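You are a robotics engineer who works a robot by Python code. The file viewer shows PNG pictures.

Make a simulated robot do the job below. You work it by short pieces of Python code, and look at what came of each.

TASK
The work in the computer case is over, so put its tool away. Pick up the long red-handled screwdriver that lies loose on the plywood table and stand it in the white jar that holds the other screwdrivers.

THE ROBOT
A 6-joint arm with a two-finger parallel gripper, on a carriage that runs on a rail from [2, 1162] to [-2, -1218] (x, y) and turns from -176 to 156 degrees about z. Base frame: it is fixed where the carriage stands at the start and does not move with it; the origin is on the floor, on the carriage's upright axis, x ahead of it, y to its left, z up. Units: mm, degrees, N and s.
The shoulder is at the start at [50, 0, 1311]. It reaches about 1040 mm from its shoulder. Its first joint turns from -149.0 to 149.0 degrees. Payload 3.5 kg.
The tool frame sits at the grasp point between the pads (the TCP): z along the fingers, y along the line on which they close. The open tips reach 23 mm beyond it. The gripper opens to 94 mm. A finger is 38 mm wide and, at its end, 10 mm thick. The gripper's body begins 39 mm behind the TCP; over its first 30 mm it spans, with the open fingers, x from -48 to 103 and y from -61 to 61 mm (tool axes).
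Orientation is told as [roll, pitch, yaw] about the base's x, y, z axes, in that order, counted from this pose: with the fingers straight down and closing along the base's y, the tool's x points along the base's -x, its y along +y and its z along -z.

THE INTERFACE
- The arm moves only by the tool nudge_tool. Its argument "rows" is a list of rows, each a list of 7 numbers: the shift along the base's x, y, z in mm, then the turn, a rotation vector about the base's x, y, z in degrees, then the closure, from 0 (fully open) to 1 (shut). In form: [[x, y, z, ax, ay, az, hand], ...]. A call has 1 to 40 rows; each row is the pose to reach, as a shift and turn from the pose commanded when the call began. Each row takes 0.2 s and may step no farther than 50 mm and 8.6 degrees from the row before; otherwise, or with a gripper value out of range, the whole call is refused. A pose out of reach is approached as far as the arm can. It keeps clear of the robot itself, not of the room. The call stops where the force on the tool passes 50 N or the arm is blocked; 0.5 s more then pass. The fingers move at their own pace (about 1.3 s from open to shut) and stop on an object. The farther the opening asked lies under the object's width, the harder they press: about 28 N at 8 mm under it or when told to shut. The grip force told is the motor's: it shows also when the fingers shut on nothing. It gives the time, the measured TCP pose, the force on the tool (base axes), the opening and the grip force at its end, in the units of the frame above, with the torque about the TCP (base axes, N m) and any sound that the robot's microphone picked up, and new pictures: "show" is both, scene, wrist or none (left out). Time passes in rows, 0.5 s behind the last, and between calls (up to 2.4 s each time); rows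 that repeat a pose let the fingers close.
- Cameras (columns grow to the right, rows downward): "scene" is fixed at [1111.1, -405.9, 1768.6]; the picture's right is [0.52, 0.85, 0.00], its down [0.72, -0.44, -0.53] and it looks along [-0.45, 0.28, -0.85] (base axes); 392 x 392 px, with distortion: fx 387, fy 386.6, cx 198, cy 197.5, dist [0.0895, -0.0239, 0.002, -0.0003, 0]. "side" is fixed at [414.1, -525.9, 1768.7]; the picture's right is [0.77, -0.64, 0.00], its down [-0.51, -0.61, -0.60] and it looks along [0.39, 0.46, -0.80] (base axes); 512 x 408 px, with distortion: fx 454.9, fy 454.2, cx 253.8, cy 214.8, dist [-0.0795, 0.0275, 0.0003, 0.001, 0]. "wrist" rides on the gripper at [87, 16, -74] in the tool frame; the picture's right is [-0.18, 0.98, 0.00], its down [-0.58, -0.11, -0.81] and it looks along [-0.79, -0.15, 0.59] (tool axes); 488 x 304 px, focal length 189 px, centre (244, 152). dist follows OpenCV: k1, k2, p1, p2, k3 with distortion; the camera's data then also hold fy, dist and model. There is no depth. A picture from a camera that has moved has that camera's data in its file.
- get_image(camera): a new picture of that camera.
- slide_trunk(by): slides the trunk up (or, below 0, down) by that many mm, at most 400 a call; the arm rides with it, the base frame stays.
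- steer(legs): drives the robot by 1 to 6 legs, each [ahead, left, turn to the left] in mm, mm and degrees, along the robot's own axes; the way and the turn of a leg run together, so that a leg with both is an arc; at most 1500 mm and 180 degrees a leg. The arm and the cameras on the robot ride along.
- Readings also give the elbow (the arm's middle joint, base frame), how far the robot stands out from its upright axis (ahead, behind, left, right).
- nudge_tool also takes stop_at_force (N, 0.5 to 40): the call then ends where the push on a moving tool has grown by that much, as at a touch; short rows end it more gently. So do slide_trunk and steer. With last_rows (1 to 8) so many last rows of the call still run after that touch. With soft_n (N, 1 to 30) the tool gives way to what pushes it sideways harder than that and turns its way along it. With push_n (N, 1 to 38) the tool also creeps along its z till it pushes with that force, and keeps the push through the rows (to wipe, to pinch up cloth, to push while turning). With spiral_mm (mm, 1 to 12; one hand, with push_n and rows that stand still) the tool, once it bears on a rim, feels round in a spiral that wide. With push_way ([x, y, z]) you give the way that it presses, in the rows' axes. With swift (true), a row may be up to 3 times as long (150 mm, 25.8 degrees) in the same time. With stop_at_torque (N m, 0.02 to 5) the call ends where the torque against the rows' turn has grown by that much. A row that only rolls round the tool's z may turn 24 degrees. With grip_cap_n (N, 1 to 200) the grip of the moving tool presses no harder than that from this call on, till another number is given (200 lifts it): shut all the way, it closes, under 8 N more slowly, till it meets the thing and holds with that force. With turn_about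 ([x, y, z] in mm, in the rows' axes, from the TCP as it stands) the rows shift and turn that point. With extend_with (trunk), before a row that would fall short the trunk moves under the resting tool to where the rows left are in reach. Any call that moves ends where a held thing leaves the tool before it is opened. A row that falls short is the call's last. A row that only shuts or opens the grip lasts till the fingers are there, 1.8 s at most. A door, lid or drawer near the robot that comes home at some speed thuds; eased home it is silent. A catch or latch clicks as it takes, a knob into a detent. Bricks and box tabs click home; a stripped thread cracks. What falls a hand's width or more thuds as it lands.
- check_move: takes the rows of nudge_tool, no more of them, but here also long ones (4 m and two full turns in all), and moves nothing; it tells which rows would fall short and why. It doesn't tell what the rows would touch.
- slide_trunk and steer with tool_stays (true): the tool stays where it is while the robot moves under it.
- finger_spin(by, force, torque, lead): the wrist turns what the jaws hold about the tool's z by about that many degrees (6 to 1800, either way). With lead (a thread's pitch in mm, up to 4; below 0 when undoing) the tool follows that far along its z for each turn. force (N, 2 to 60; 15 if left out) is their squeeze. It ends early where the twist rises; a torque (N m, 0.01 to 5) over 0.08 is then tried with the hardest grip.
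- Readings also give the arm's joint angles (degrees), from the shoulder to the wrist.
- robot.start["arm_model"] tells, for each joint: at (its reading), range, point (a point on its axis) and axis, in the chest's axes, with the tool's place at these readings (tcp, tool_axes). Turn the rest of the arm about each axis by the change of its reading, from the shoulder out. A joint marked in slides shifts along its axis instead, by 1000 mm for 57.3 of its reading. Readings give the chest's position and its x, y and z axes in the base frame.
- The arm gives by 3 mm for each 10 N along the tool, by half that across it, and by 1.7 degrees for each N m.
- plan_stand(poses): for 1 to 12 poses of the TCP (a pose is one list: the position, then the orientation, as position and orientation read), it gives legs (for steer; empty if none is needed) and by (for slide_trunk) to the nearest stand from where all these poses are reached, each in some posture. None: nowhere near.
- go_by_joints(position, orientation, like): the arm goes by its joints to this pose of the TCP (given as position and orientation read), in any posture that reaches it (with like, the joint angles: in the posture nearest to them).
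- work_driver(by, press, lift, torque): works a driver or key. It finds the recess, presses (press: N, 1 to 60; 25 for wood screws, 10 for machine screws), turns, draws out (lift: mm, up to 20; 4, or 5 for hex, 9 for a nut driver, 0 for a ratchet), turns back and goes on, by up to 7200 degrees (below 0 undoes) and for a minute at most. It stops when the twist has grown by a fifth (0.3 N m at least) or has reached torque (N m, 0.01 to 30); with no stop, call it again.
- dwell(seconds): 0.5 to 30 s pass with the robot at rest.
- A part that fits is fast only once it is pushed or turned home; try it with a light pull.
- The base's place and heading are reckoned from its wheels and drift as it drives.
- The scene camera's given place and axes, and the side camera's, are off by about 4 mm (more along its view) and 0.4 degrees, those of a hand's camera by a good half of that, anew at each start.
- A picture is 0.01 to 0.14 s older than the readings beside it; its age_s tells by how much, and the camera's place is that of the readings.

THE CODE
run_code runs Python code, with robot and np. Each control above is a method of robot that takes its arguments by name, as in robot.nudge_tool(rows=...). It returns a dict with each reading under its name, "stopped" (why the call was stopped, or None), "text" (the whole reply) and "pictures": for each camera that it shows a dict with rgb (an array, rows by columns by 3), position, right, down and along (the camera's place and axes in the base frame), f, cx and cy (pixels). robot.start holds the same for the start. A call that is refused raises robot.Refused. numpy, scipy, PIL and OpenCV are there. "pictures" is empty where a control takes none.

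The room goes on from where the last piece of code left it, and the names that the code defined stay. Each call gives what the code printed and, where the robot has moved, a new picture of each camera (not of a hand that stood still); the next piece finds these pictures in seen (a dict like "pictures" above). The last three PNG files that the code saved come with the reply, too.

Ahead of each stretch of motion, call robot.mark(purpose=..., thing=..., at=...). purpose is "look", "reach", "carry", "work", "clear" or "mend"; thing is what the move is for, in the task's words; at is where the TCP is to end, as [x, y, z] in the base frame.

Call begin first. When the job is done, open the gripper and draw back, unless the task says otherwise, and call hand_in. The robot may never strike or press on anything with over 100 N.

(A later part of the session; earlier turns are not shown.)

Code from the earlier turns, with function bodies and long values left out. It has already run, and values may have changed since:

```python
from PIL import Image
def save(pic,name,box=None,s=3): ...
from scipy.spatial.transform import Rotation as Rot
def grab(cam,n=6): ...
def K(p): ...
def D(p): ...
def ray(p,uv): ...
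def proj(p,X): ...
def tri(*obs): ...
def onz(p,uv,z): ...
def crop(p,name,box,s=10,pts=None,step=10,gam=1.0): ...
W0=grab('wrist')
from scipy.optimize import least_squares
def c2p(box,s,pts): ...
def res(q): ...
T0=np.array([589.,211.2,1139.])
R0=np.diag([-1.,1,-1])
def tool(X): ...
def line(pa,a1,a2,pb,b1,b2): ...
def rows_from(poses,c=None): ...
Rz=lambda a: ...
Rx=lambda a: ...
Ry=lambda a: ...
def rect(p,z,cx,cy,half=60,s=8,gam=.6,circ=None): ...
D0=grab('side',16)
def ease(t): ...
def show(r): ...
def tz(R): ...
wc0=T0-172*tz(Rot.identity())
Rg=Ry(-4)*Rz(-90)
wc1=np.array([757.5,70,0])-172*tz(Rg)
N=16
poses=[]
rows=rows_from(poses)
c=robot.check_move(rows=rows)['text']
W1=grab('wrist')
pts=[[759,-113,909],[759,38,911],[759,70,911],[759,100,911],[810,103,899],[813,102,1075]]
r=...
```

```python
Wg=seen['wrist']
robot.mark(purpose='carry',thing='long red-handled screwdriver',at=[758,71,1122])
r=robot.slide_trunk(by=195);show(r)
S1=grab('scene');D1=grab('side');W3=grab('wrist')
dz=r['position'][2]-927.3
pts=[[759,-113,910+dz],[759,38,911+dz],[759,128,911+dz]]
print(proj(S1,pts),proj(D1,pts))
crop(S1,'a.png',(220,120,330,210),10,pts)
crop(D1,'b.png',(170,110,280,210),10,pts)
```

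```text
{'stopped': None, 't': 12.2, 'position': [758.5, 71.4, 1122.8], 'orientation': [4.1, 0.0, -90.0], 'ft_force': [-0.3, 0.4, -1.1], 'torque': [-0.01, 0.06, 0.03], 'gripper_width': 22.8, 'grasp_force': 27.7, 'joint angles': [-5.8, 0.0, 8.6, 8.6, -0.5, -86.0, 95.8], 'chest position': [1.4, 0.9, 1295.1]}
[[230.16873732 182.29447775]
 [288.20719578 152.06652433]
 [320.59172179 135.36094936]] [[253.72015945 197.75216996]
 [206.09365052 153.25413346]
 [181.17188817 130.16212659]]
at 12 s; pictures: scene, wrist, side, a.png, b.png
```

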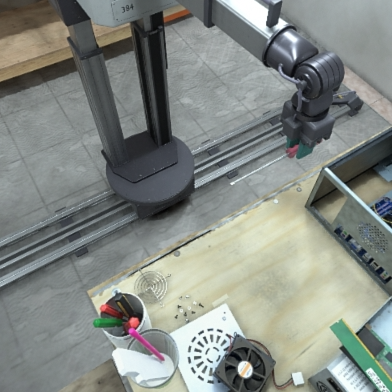

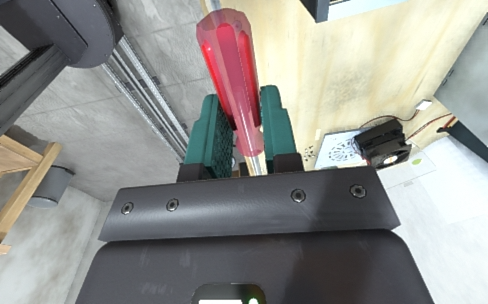

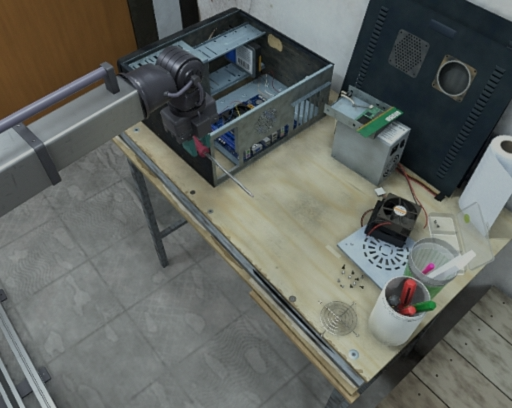

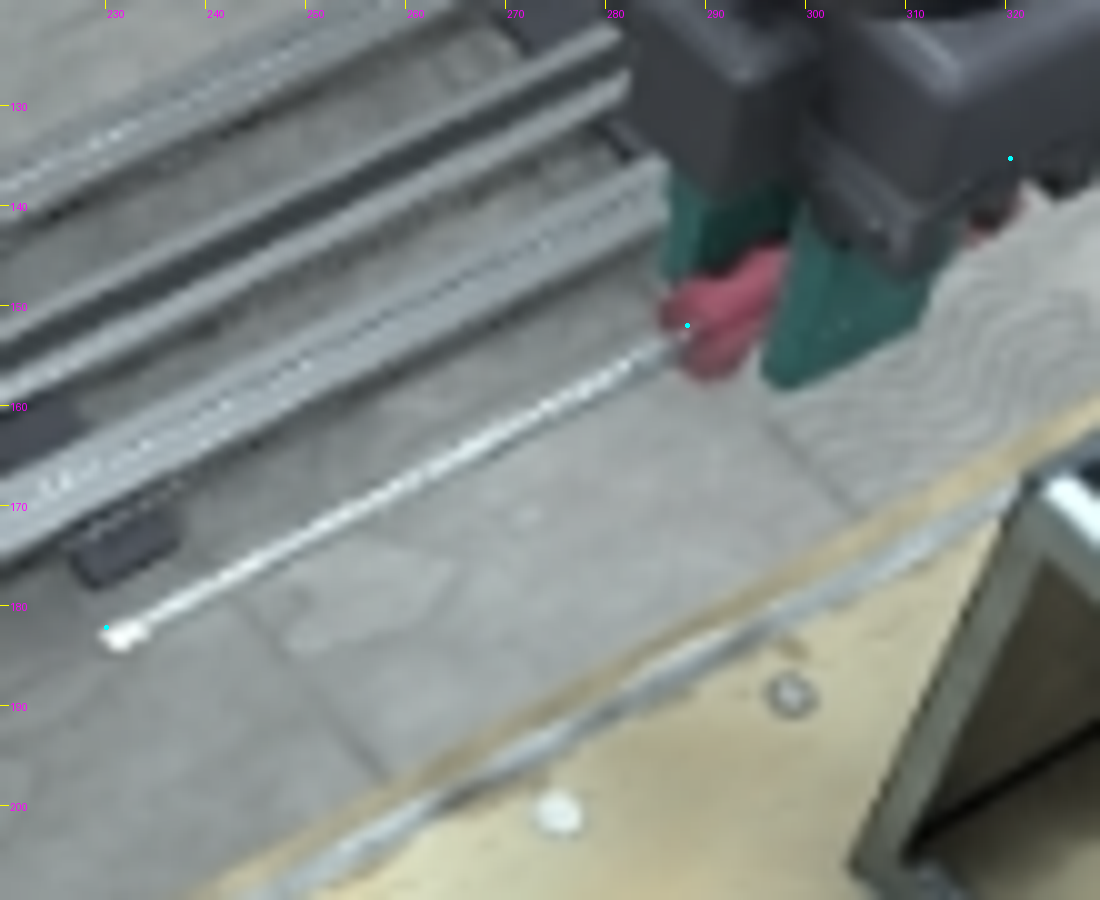

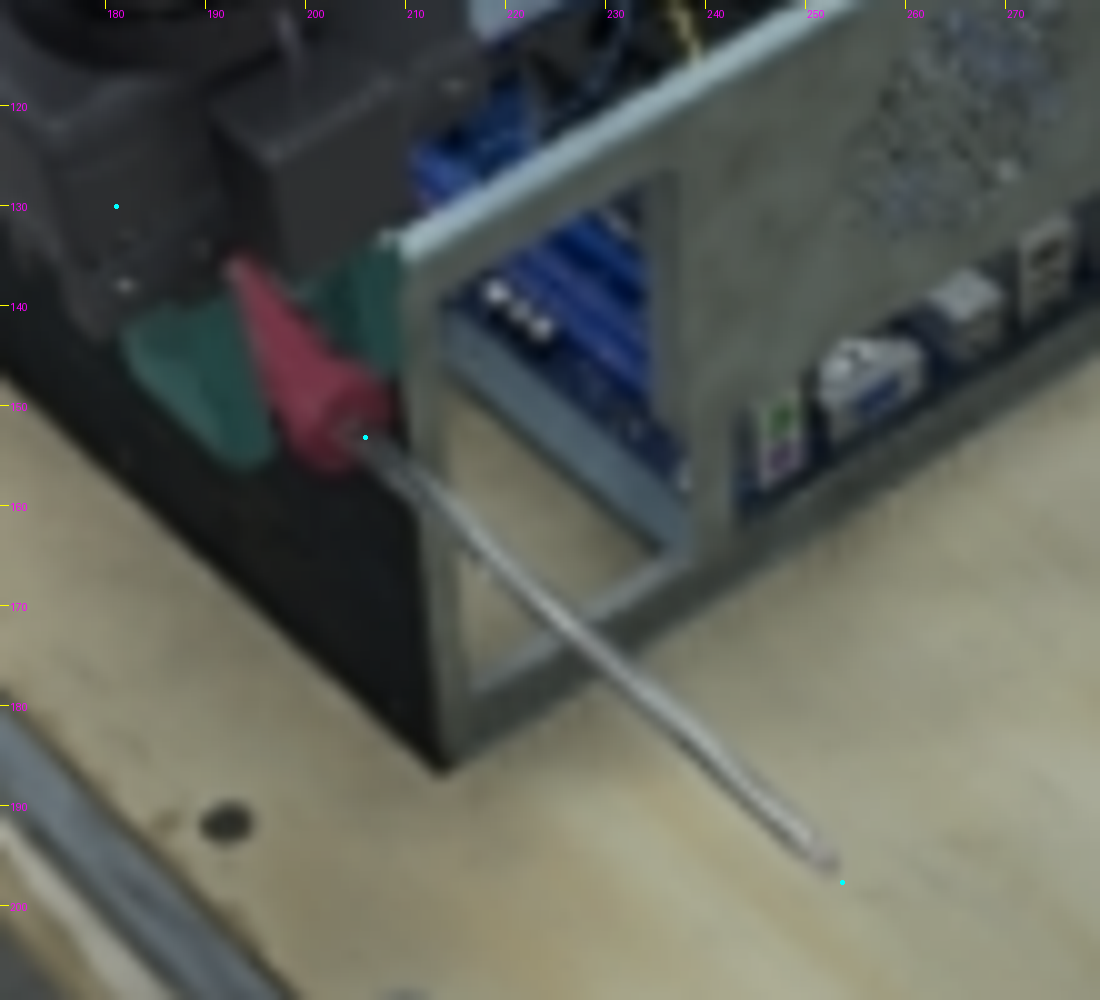

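```python
tip,e=tri((S1,(229.7,183.8)),(D1,(253.2,196.3)));neck,e2=tri((S1,(288,153.6)),(D1,(204.5,151.7)));print(tip,e,neck,e2)
def Rof(r): return Rot.from_euler('xyz',r['orientation'],degrees=True)
Rm=Rof(r);Pm=np.array(r['position']);print((Rm*Rg.inv()).as_rotvec(degrees=True))
tipT=R0@Rm.inv().apply(tip-Pm);neckT=R0@Rm.inv().apply(neck-Pm);print(tipT,neckT)
am=robot.start['arm_model']
def fk(q,cz):
    p=np.array(am['tcp'],float);R=Rot.identity()
    for i in reversed(range(7)):
        dq=q[i]-am['at'][i];ax=np.array(am['axis'][i]);pt=np.array(am['point'][i])
        if am['slides'][i]: p=p+ax*dq*1000/57.3
        else:
            Q=Rot.from_rotvec(ax*dq,degrees=True);p=pt+Q.apply(p-pt);R=Q*R
    return p+[0,0,cz],R
def ik(p,R,q0):
    def full(x): return np.array([x[0],0,x[1],x[1],x[2],x[3],x[4]])
    def f(x):
        a,B=fk(full(x),x[5]);return np.r_[a-p,3*(B*R.inv()).as_rotvec(degrees=True)]
    s=least_squares(f,[q0[0],q0[2],q0[4],q0[5],q0[6],1200]);return full(s.x),s.x[5],s.cost
qa,cza,_=ik(Pm,Rg,r['joint angles']);print(qa.round(1),cza)
Rv=Rz(-78)*Rx(90)*Rz(-90)
off=Rv.apply(R0@tipT)
Pv=np.array([856,-390,0])-off;Pv[2]=cza
qb,czb,c=ik(Pv,Rv,[33,0,11,11,90,-45,90]);print(Pv,qb.round(1),czb,c)
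cur={'p':Pm,'R':Rg}
N=28;poses=[]
for i in range(1,N+1):
    s=ease(i/N);sw=ease(min(1,i/(N-3)));q=qa+(qb-qa)*np.array([s,s,s,s,sw,sw,sw]);p,R=fk(q,cza);poses.append((p,R,1))
    if i%2==0: print(i,p.round(),(p+R.apply(R0@tipT)).round())
rows=rows_from(poses);print(np.linalg.norm(np.diff(np.array(rows)[:,:3],axis=0),axis=1).max(),robot.check_move(rows=rows)['text'])
```

```text
[ 760.4 -112.8 1105.3] [2.8, 2.8] [ 759.4   40.5 1104.6] [3.6, 3.6]
[ 3.97569386e-16 -1.00000000e-01  2.48480866e-17]
[-184.2           0.64393221   17.59105885] [-30.9         -0.40355678  18.21776995]
[ -5.9   0.    8.6   8.6  -0.4 -86.   95.9] 1294.3751025909323
[ 838.65946696 -393.02752604 1294.37510259] [ 34.6   0.   10.1  10.1  90.  -46.6  90. ] 1294.4281303021326 2.502721509345948e-20
2 [ 762.   69. 1123.] [ 762. -114. 1100.]
4 [ 771.   63. 1124.] [ 767. -118. 1087.]
6 [ 785.   51. 1129.] [ 776. -124. 1069.]
8 [ 803.   33. 1139.] [ 787. -131. 1053.]
10 [ 823.    5. 1155.] [ 803. -140. 1041.]
12 [ 844.  -33. 1176.] [ 820. -154. 1038.]
14 [ 861.  -82. 1202.] [ 839. -176. 1044.]
16 [ 872. -140. 1229.] [ 855. -205. 1056.]
18 [ 875. -203. 1253.] [ 867. -242. 1072.]
20 [ 871. -264. 1273.] [ 873. -283. 1088.]
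22 [ 862. -318. 1286.] [ 873. -323. 1102.]
24 [ 851. -360. 1293.] [ 867. -357. 1109.]
26 [ 842. -384. 1294.] [ 859. -381. 1110.]
28 [ 839. -393. 1294.] [ 856. -390. 1110.]
33.68066000242765 every row is in reach
at 12 s; pictures: scene, wrist, side
```

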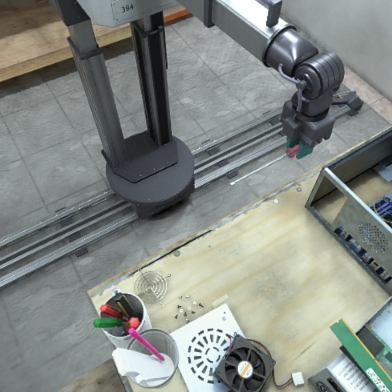

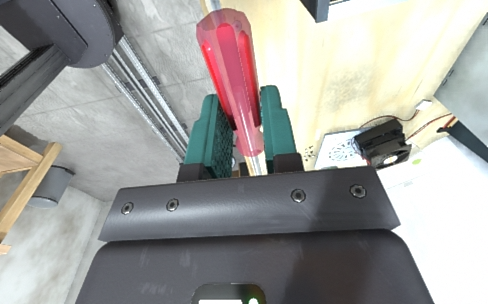

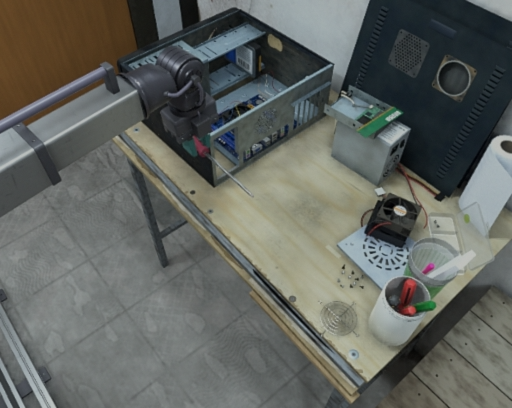

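```python
robot.mark(purpose='carry',thing='long red-handled screwdriver to the white jar',at=[839,-393,1088])
r=robot.nudge_tool(rows=rows);show(r)
S2=grab('scene');D2=grab('side')
Pm=np.array(r['position']);Rm=Rof(r)
tip=Pm+Rm.apply(R0@tipT);neck=Pm+Rm.apply(R0@neckT);print(tip,neck,(Rm*Rv.inv()).as_rotvec(degrees=True))
pts=[tip,neck,[tip[0],tip[1],1033.5]]
crop(S2,'a.png',(60,220,180,350),8,pts)
crop(D2,'b.png',(360,190,490,330),8,pts)
```

```text
{'stopped': None, 't': 18.0, 'position': [838.5, -394.7, 1294.3], 'orientation': [-6.4, 89.8, -174.5], 'ft_force': [0.3, 0.3, -0.4], 'torque': [-0.01, -0.02, 0.01], 'gripper_width': 22.8, 'grasp_force': 28.0, 'joint angles': [34.7, 0.0, 10.1, 10.1, 89.7, -46.6, 90.2], 'chest position': [1.5, 1.0, 1294.7]}
[ 855.20566636 -391.76438045 1110.03985008] [ 856.13556241 -390.55888423 1263.3371497 ] [-0.01934288  0.19906246 -0.0999999 ]
at 18 s; pictures: scene, wrist, side, a.png, b.png
```

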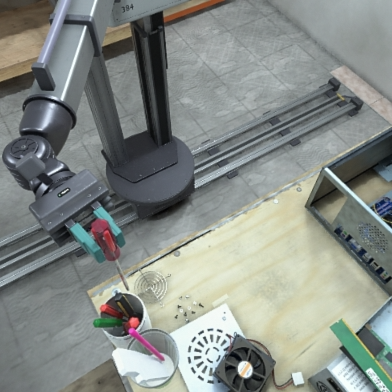

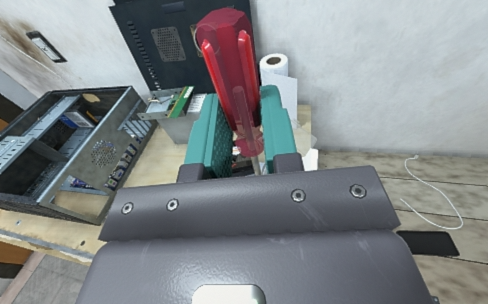

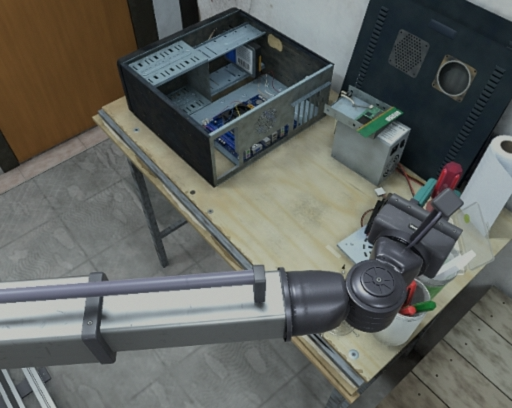

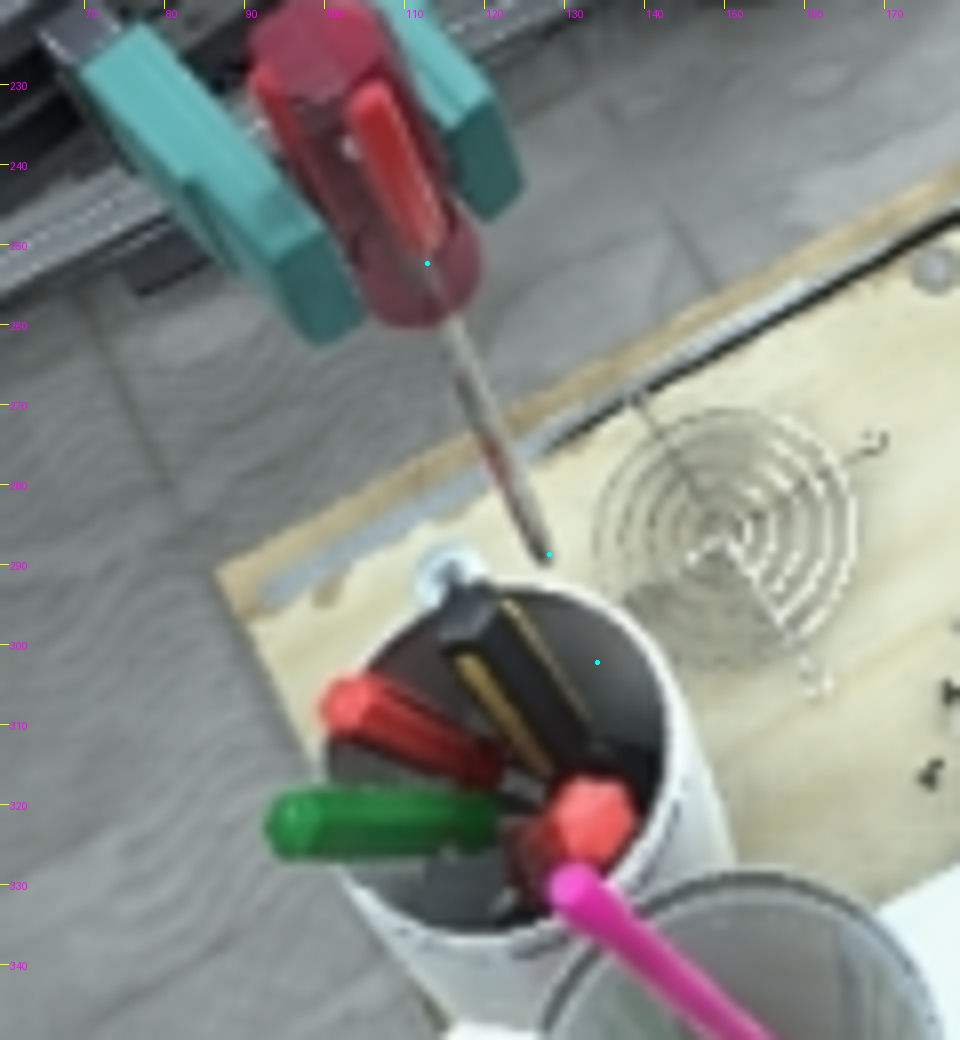

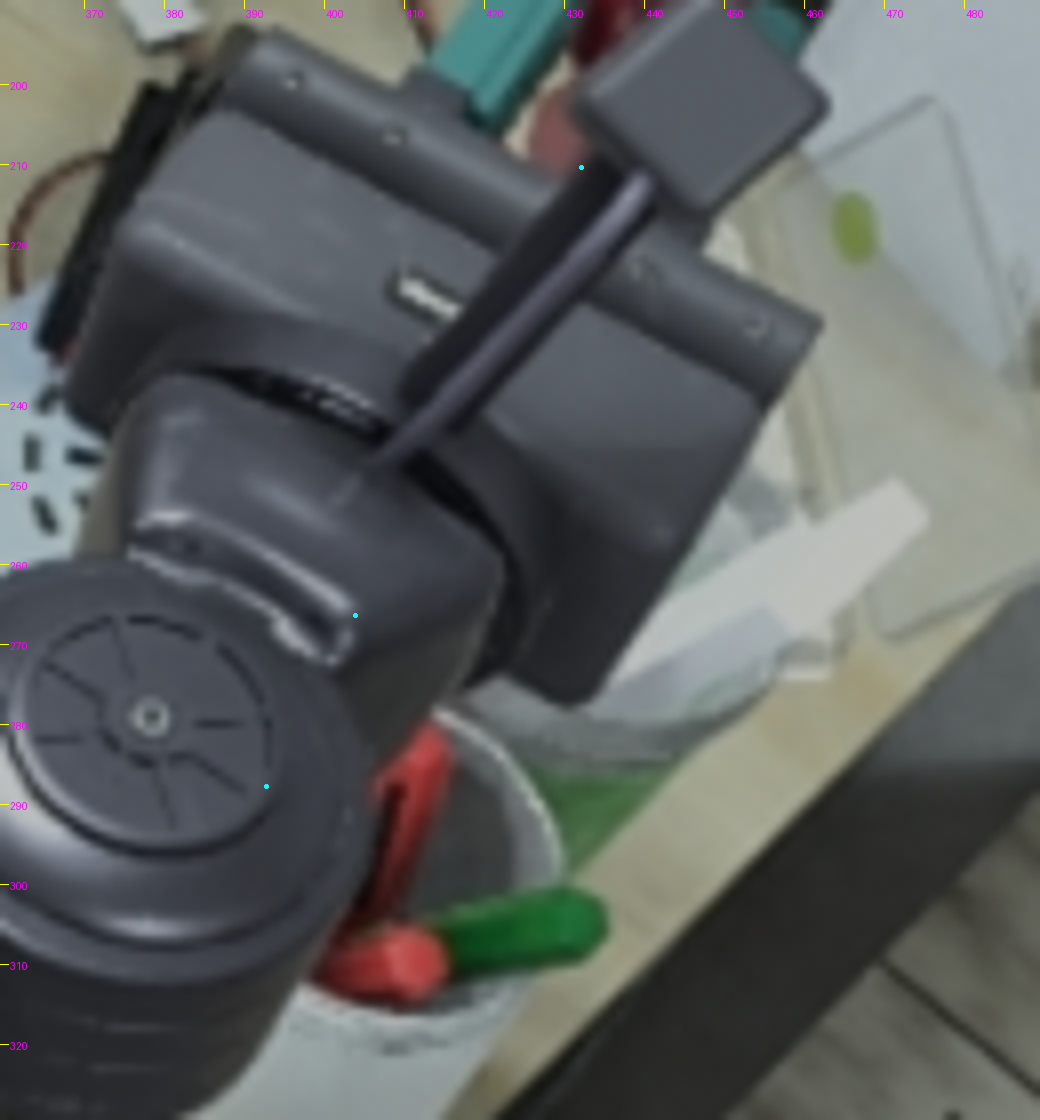

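```python
t=onz(S2,(127.7,290),1110);print(t)
dy=-390.7-t[1];print(dy)
if 1.5<abs(dy)<5:
    r=robot.nudge_tool(rows=[[0,float(dy),0,0,0,0,1]]);show(r)
r=robot.slide_trunk(by=-55);show(r)
r=robot.slide_trunk(by=-85,stop_at_force=2.5);show(r)
S3=grab('scene');D3=grab('side')
Pm=np.array(r['position']);Rm=Rof(r)
tip=Pm+Rm.apply(R0@tipT);neck=Pm+Rm.apply(R0@neckT);print(tip,neck)
pts=[tip,neck,[tip[0],tip[1],1033.5]]
crop(S3,'a.png',(70,240,180,350),10,pts)
crop(D3,'b.png',(360,210,490,350),8,pts)
```

```text
[ 856.6 -393.4 1110. ]
2.6999999999999886
{'stopped': None, 't': 18.6, 'position': [839.0, -391.1, 1292.9], 'orientation': [-3.5, 89.8, -171.5], 'ft_force': [0.7, -0.3, 0.2], 'torque': [-0.02, 0.04, 0.0], 'gripper_width': 22.8, 'grasp_force': 28.2, 'joint angles': [34.6, 0.0, 10.1, 10.1, 89.7, -46.5, 90.2], 'chest position': [1.5, 1.0, 1294.7]}
{'stopped': None, 't': 19.7, 'position': [839.7, -391.9, 1238.9], 'orientation': [-0.2, 89.9, -168.2], 'ft_force': [0.7, 0.8, -1.3], 'torque': [-0.02, 0.03, 0.01], 'gripper_width': 22.8, 'grasp_force': 28.1, 'joint angles': [34.6, 0.0, 10.1, 10.1, 89.9, -46.5, 90.1], 'chest position': [0.2, 0.3, 1237.8]}
{'stopped': None, 't': 25.4, 'position': [838.1, -391.7, 1153.5], 'orientation': [-3.3, 89.9, -171.4], 'ft_force': [0.4, 0.2, -0.8], 'torque': [0.0, 0.02, 0.01], 'gripper_width': 22.8, 'grasp_force': 28.0, 'joint angles': [34.6, 0.0, 10.1, 10.1, 89.7, -46.5, 90.2], 'chest position': [-0.4, 0.0, 1154.3]}
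[ 855.12788937 -388.75082154  969.26956459] [ 855.78968486 -387.55660433 1122.56834434]
at 25 s; pictures: scene, wrist, side, a.png, b.png
```

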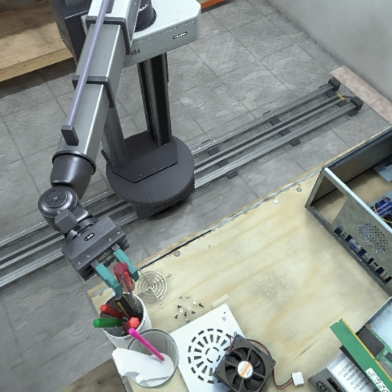

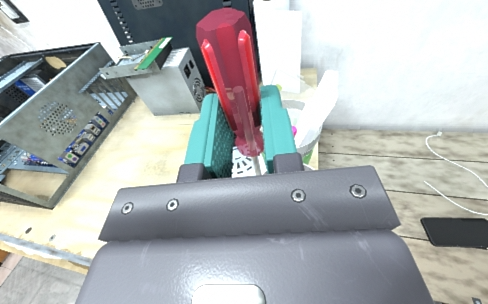

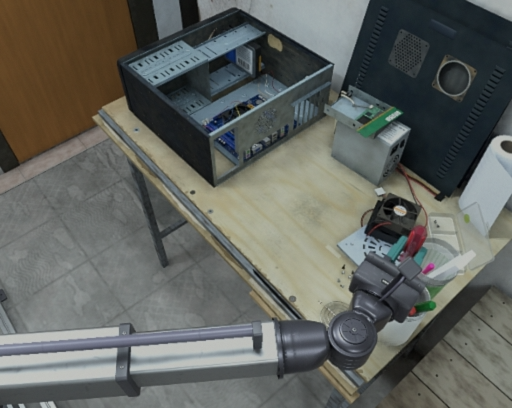

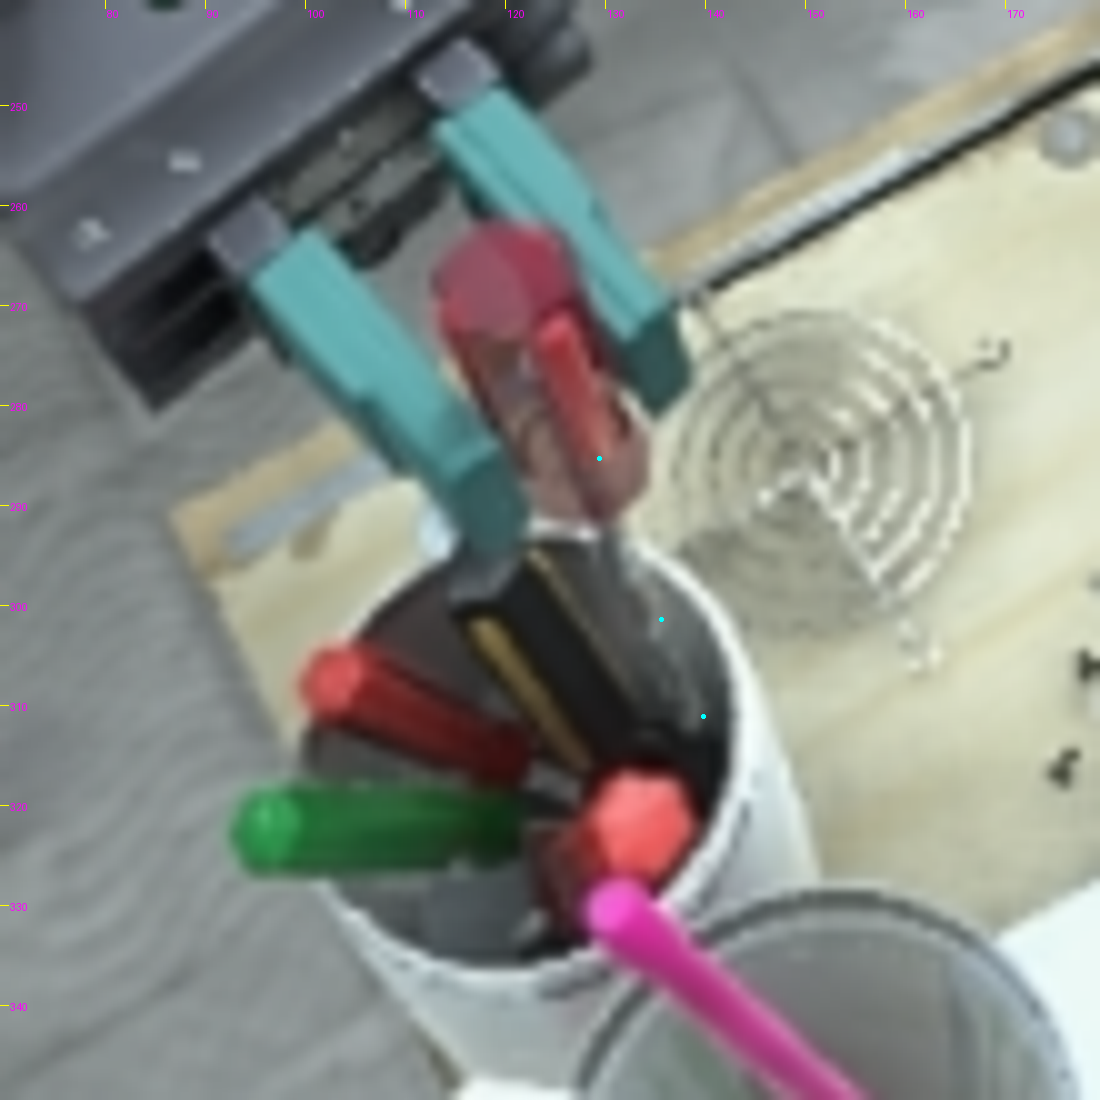

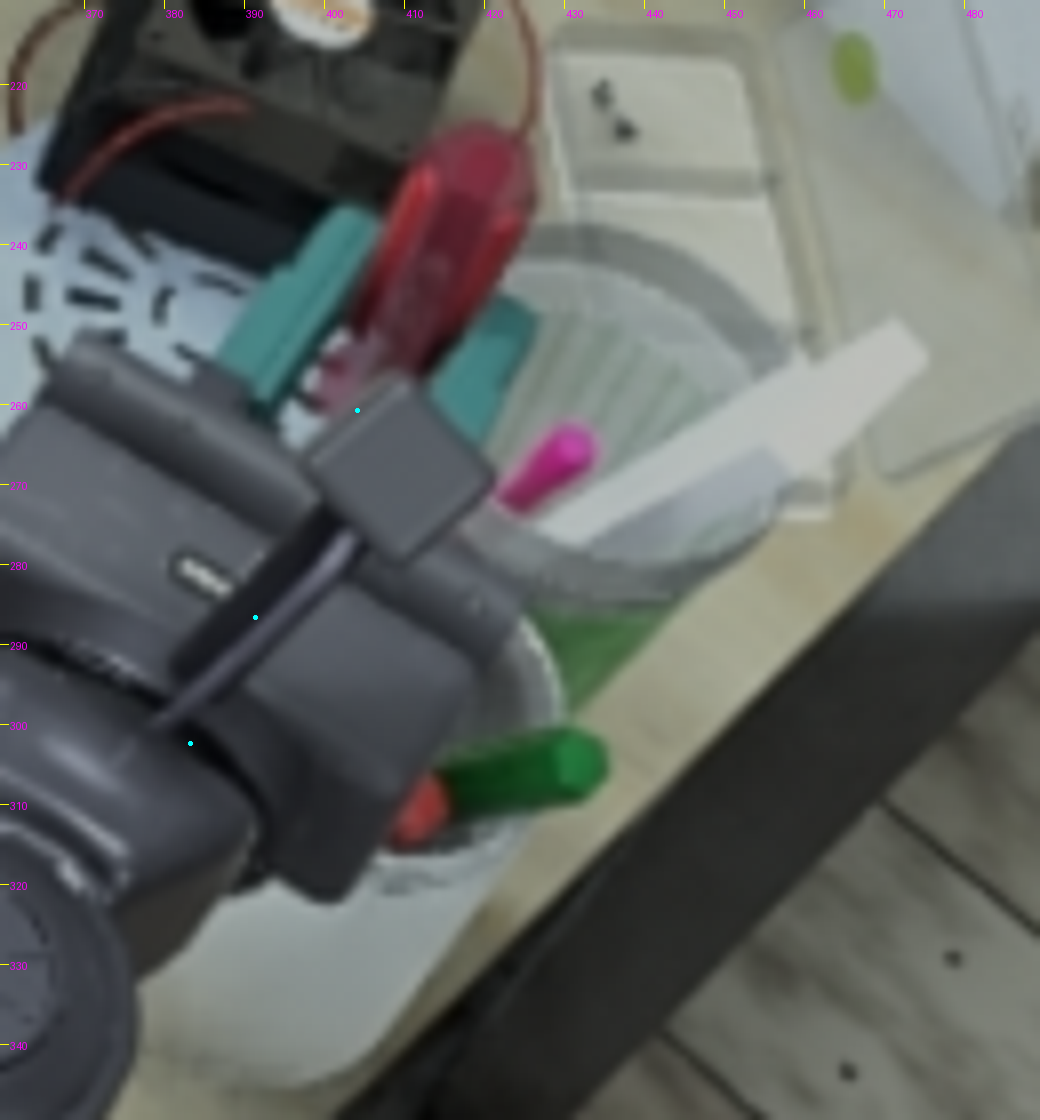

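```python
r=robot.slide_trunk(by=-69,stop_at_force=2.5);show(r)
S4=grab('scene');D4=grab('side');W4=grab('wrist')
Pm=np.array(r['position']);Rm=Rof(r)
tip=Pm+Rm.apply(R0@tipT);neck=Pm+Rm.apply(R0@neckT);print(tip,neck)
pts=[tip,neck,[tip[0],tip[1],1033.5]]
crop(S4,'a.png',(70,250,180,360),10,pts)
crop(D4,'b.png',(340,220,470,360),8,pts)
Image.fromarray(np.hstack([W3['rgb'][:190,170:310],W4['rgb'][:190,170:310]]).astype(np.uint8)).resize((1120,760),Image.BICUBIC).save('c.png')
```

```text
{'stopped': 'the force on the tool changed by as much as was asked; the commanded pose is now the measured one', 't': 30.6, 'position': [838.2, -390.8, 1085.2], 'orientation': [8.7, 89.9, -159.3], 'ft_force': [-0.3, 0.1, 1.6], 'torque': [-0.02, 0.0, 0.01], 'gripper_width': 22.8, 'grasp_force': 28.4, 'joint angles': [34.5, 0.0, 10.1, 10.1, 89.8, -46.4, 90.1], 'chest position': [0.6, -0.5, 1086.2]}
[ 855.23977298 -387.88612171  900.97010164] [ 855.88528895 -386.6366474  1054.26851038]
at 31 s; pictures: scene, wrist, side, a.png, b.png, c.png
```

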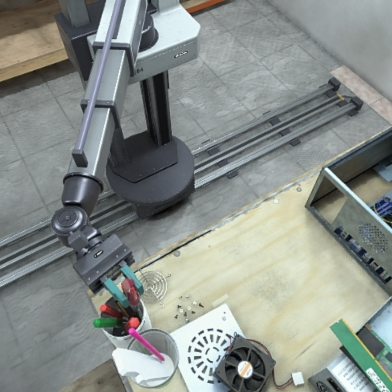

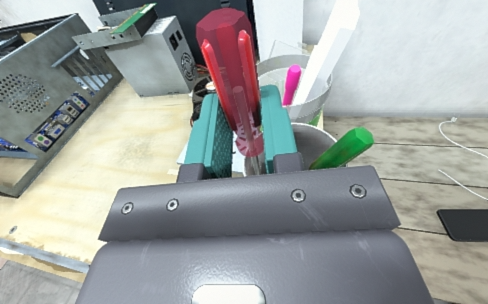

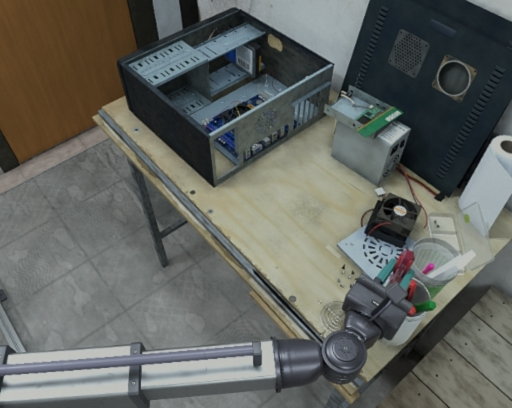

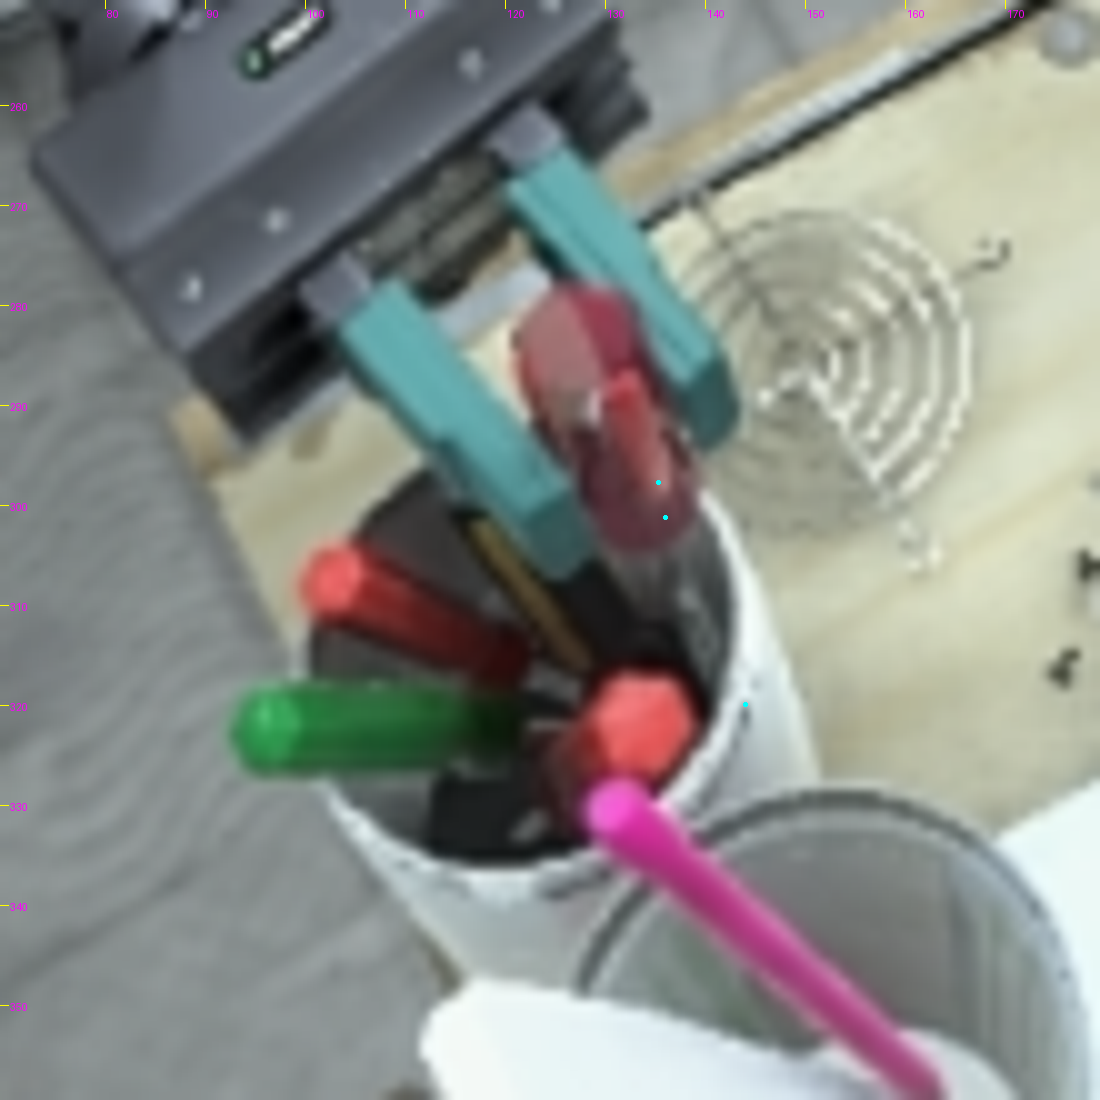

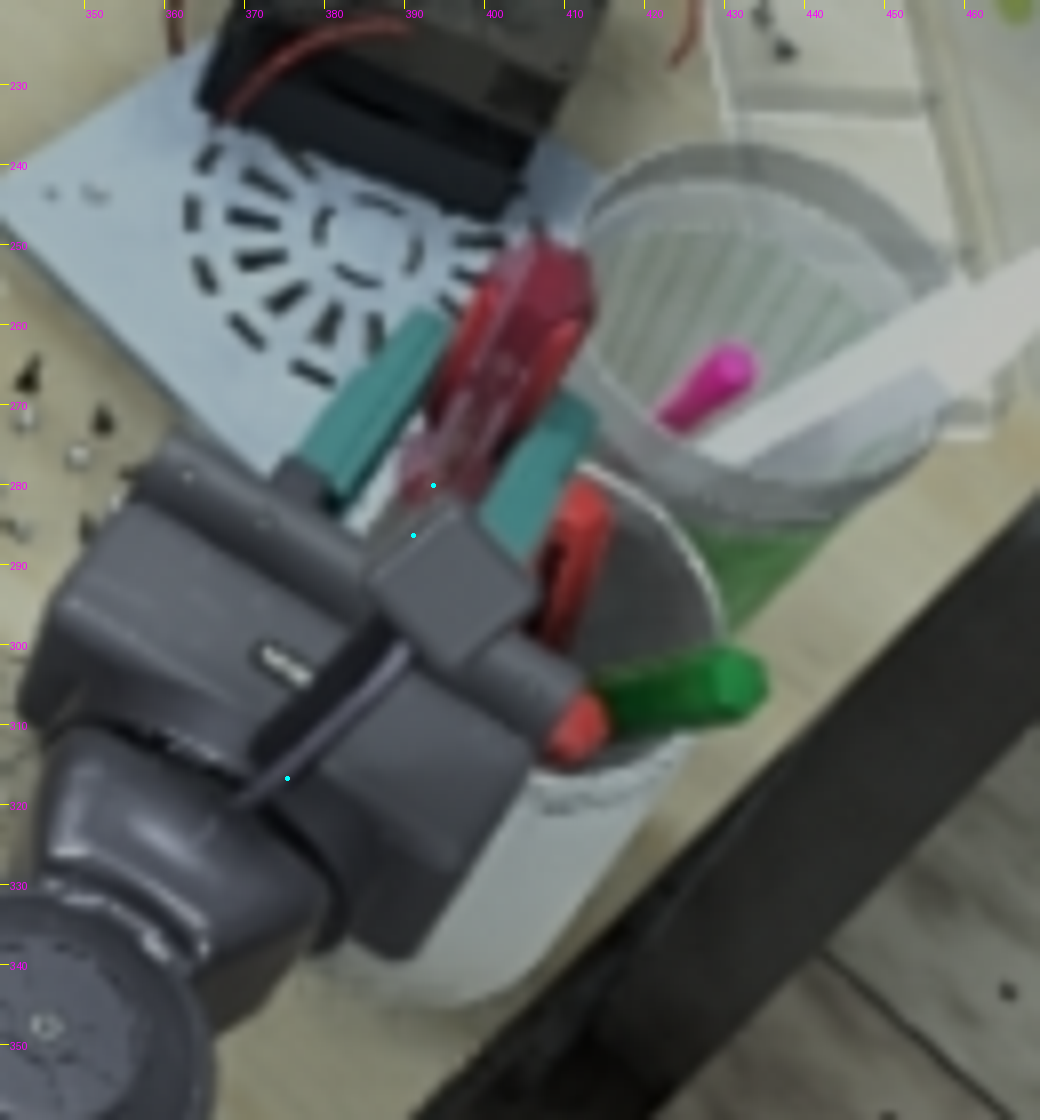

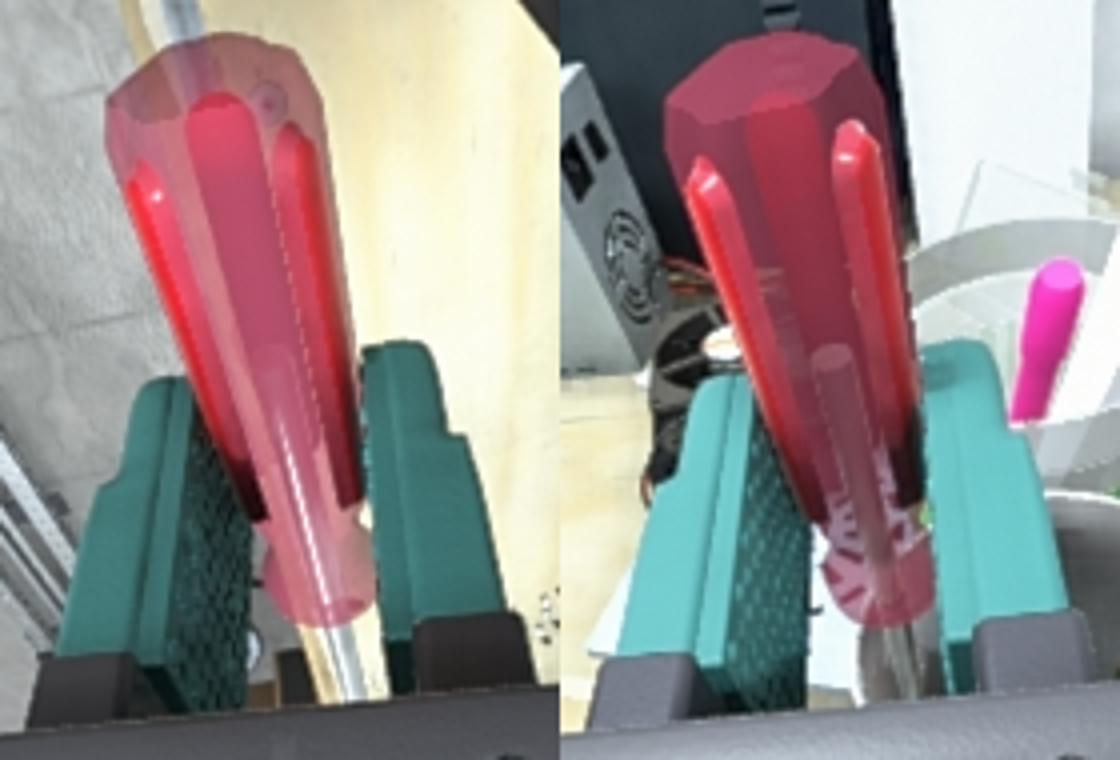

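```python
back=-tz(Rv)*120
robot.mark(purpose='clear',thing='long red-handled screwdriver',at=[float(v) for v in (Pm+back).round()])
r=robot.nudge_tool(rows=[[0,0,0,0,0,0,h] for h in(.72,.66,.6,.52,.45,.45)]);show(r)
S5=grab('scene');D5=grab('side')
crop(S5,'a.png',(70,250,180,360),8)
crop(D5,'b.png',(340,220,470,360),7)
```

```text
{'stopped': None, 't': 32.1, 'position': [838.1, -390.9, 1085.1], 'orientation': [19.7, 90.0, -148.2], 'ft_force': [-0.6, 0.7, -0.1], 'torque': [0.01, -0.02, 0.04], 'gripper_width': 51.5, 'grasp_force': 0.0, 'joint angles': [34.5, 0.0, 10.1, 10.1, 89.8, -46.4, 90.1], 'chest position': [0.7, -0.5, 1086.2]}
at 32 s; pictures: scene, wrist, side, a.png, b.png
```

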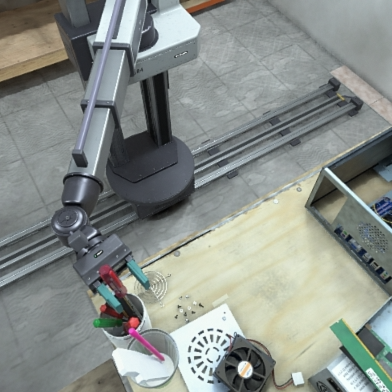

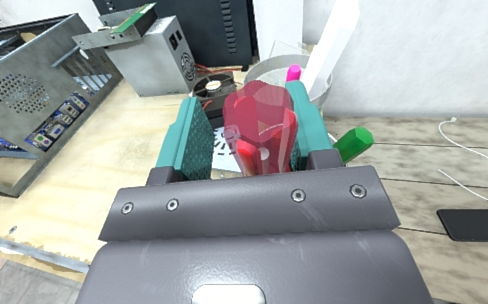

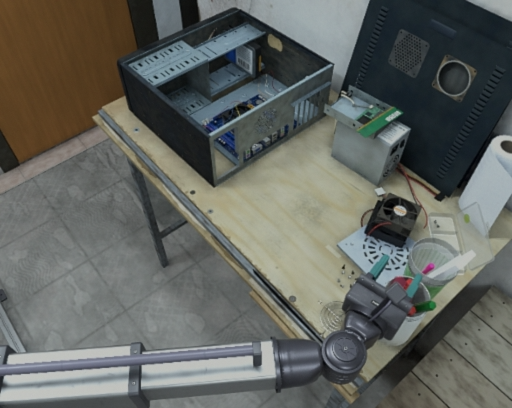

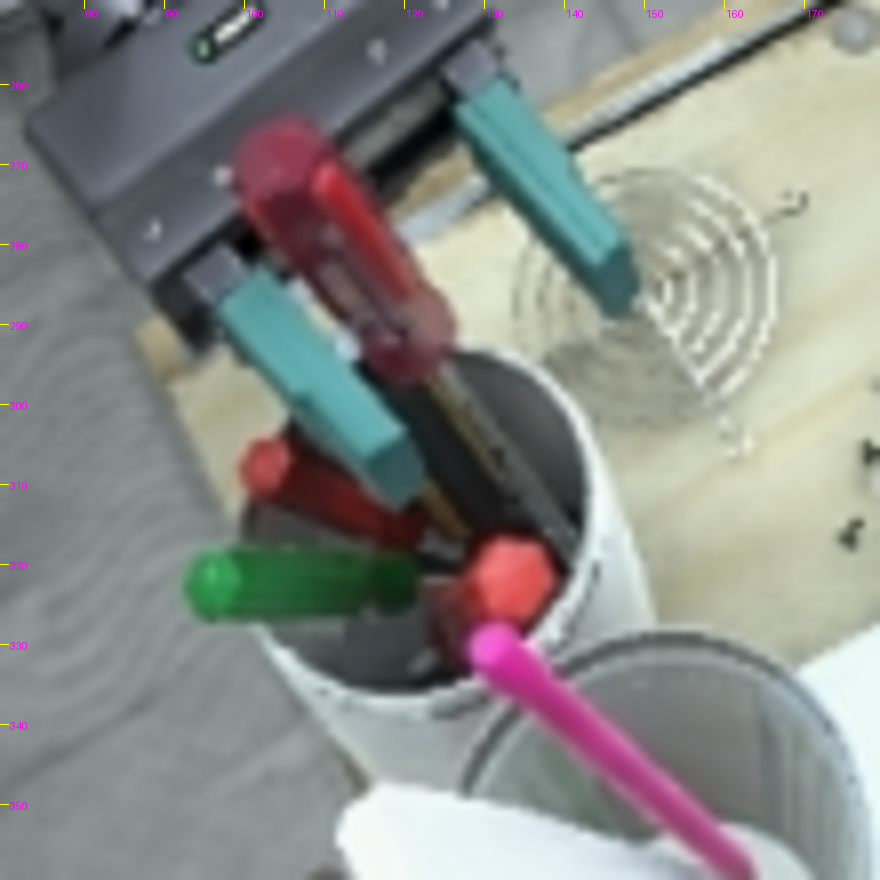

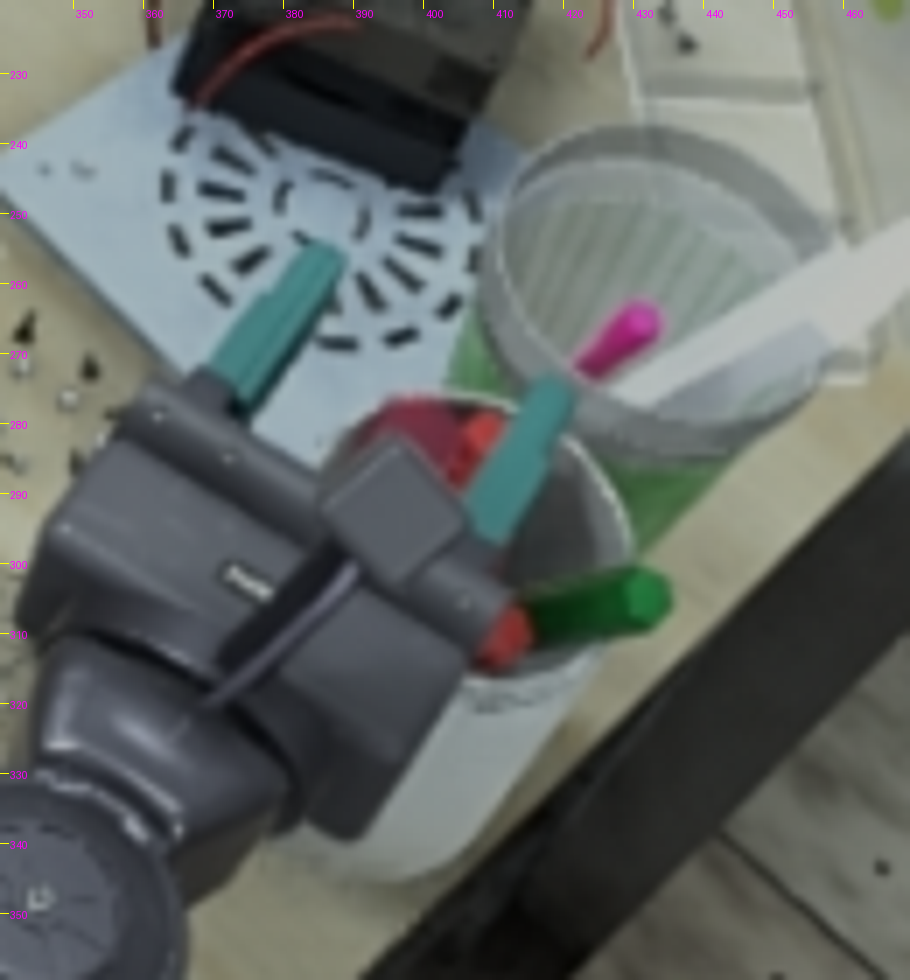

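```python
back=-tz(Rv)*150
N=12
rows=[[*map(float,back*ease(i/N)),0,0,0,float(.45*(1-min(1,i/8)))] for i in range(1,N+1)]
c=robot.check_move(rows=rows)['text'];print(c)
if c.startswith('every'):
    robot.mark(purpose='clear',thing='long red-handled screwdriver',at=[float(v) for v in (Pm+back).round()])
    r=robot.nudge_tool(rows=rows);show(r)
S6=grab('scene');D6=grab('side');W6=grab('wrist')
crop(S6,'a.png',(70,250,190,392),7)
crop(D6,'b.png',(340,220,480,360),7)
crop(W6,'c.png',(130,0,380,200),4)
```

```text
every row is in reach
{'stopped': None, 't': 34.9, 'position': [692.3, -422.9, 1084.2], 'orientation': [33.2, 89.9, -134.9], 'ft_force': [-0.8, -0.1, 0.2], 'torque': [-0.02, -0.01, 0.01], 'gripper_width': 93.8, 'grasp_force': 0.0, 'joint angles': [44.1, 0.0, 7.4, 7.4, 89.9, -55.9, 90.0], 'chest position': [0.7, -0.5, 1086.2]}
at 35 s; pictures: scene, wrist, side, a.png, b.png, c.png
```

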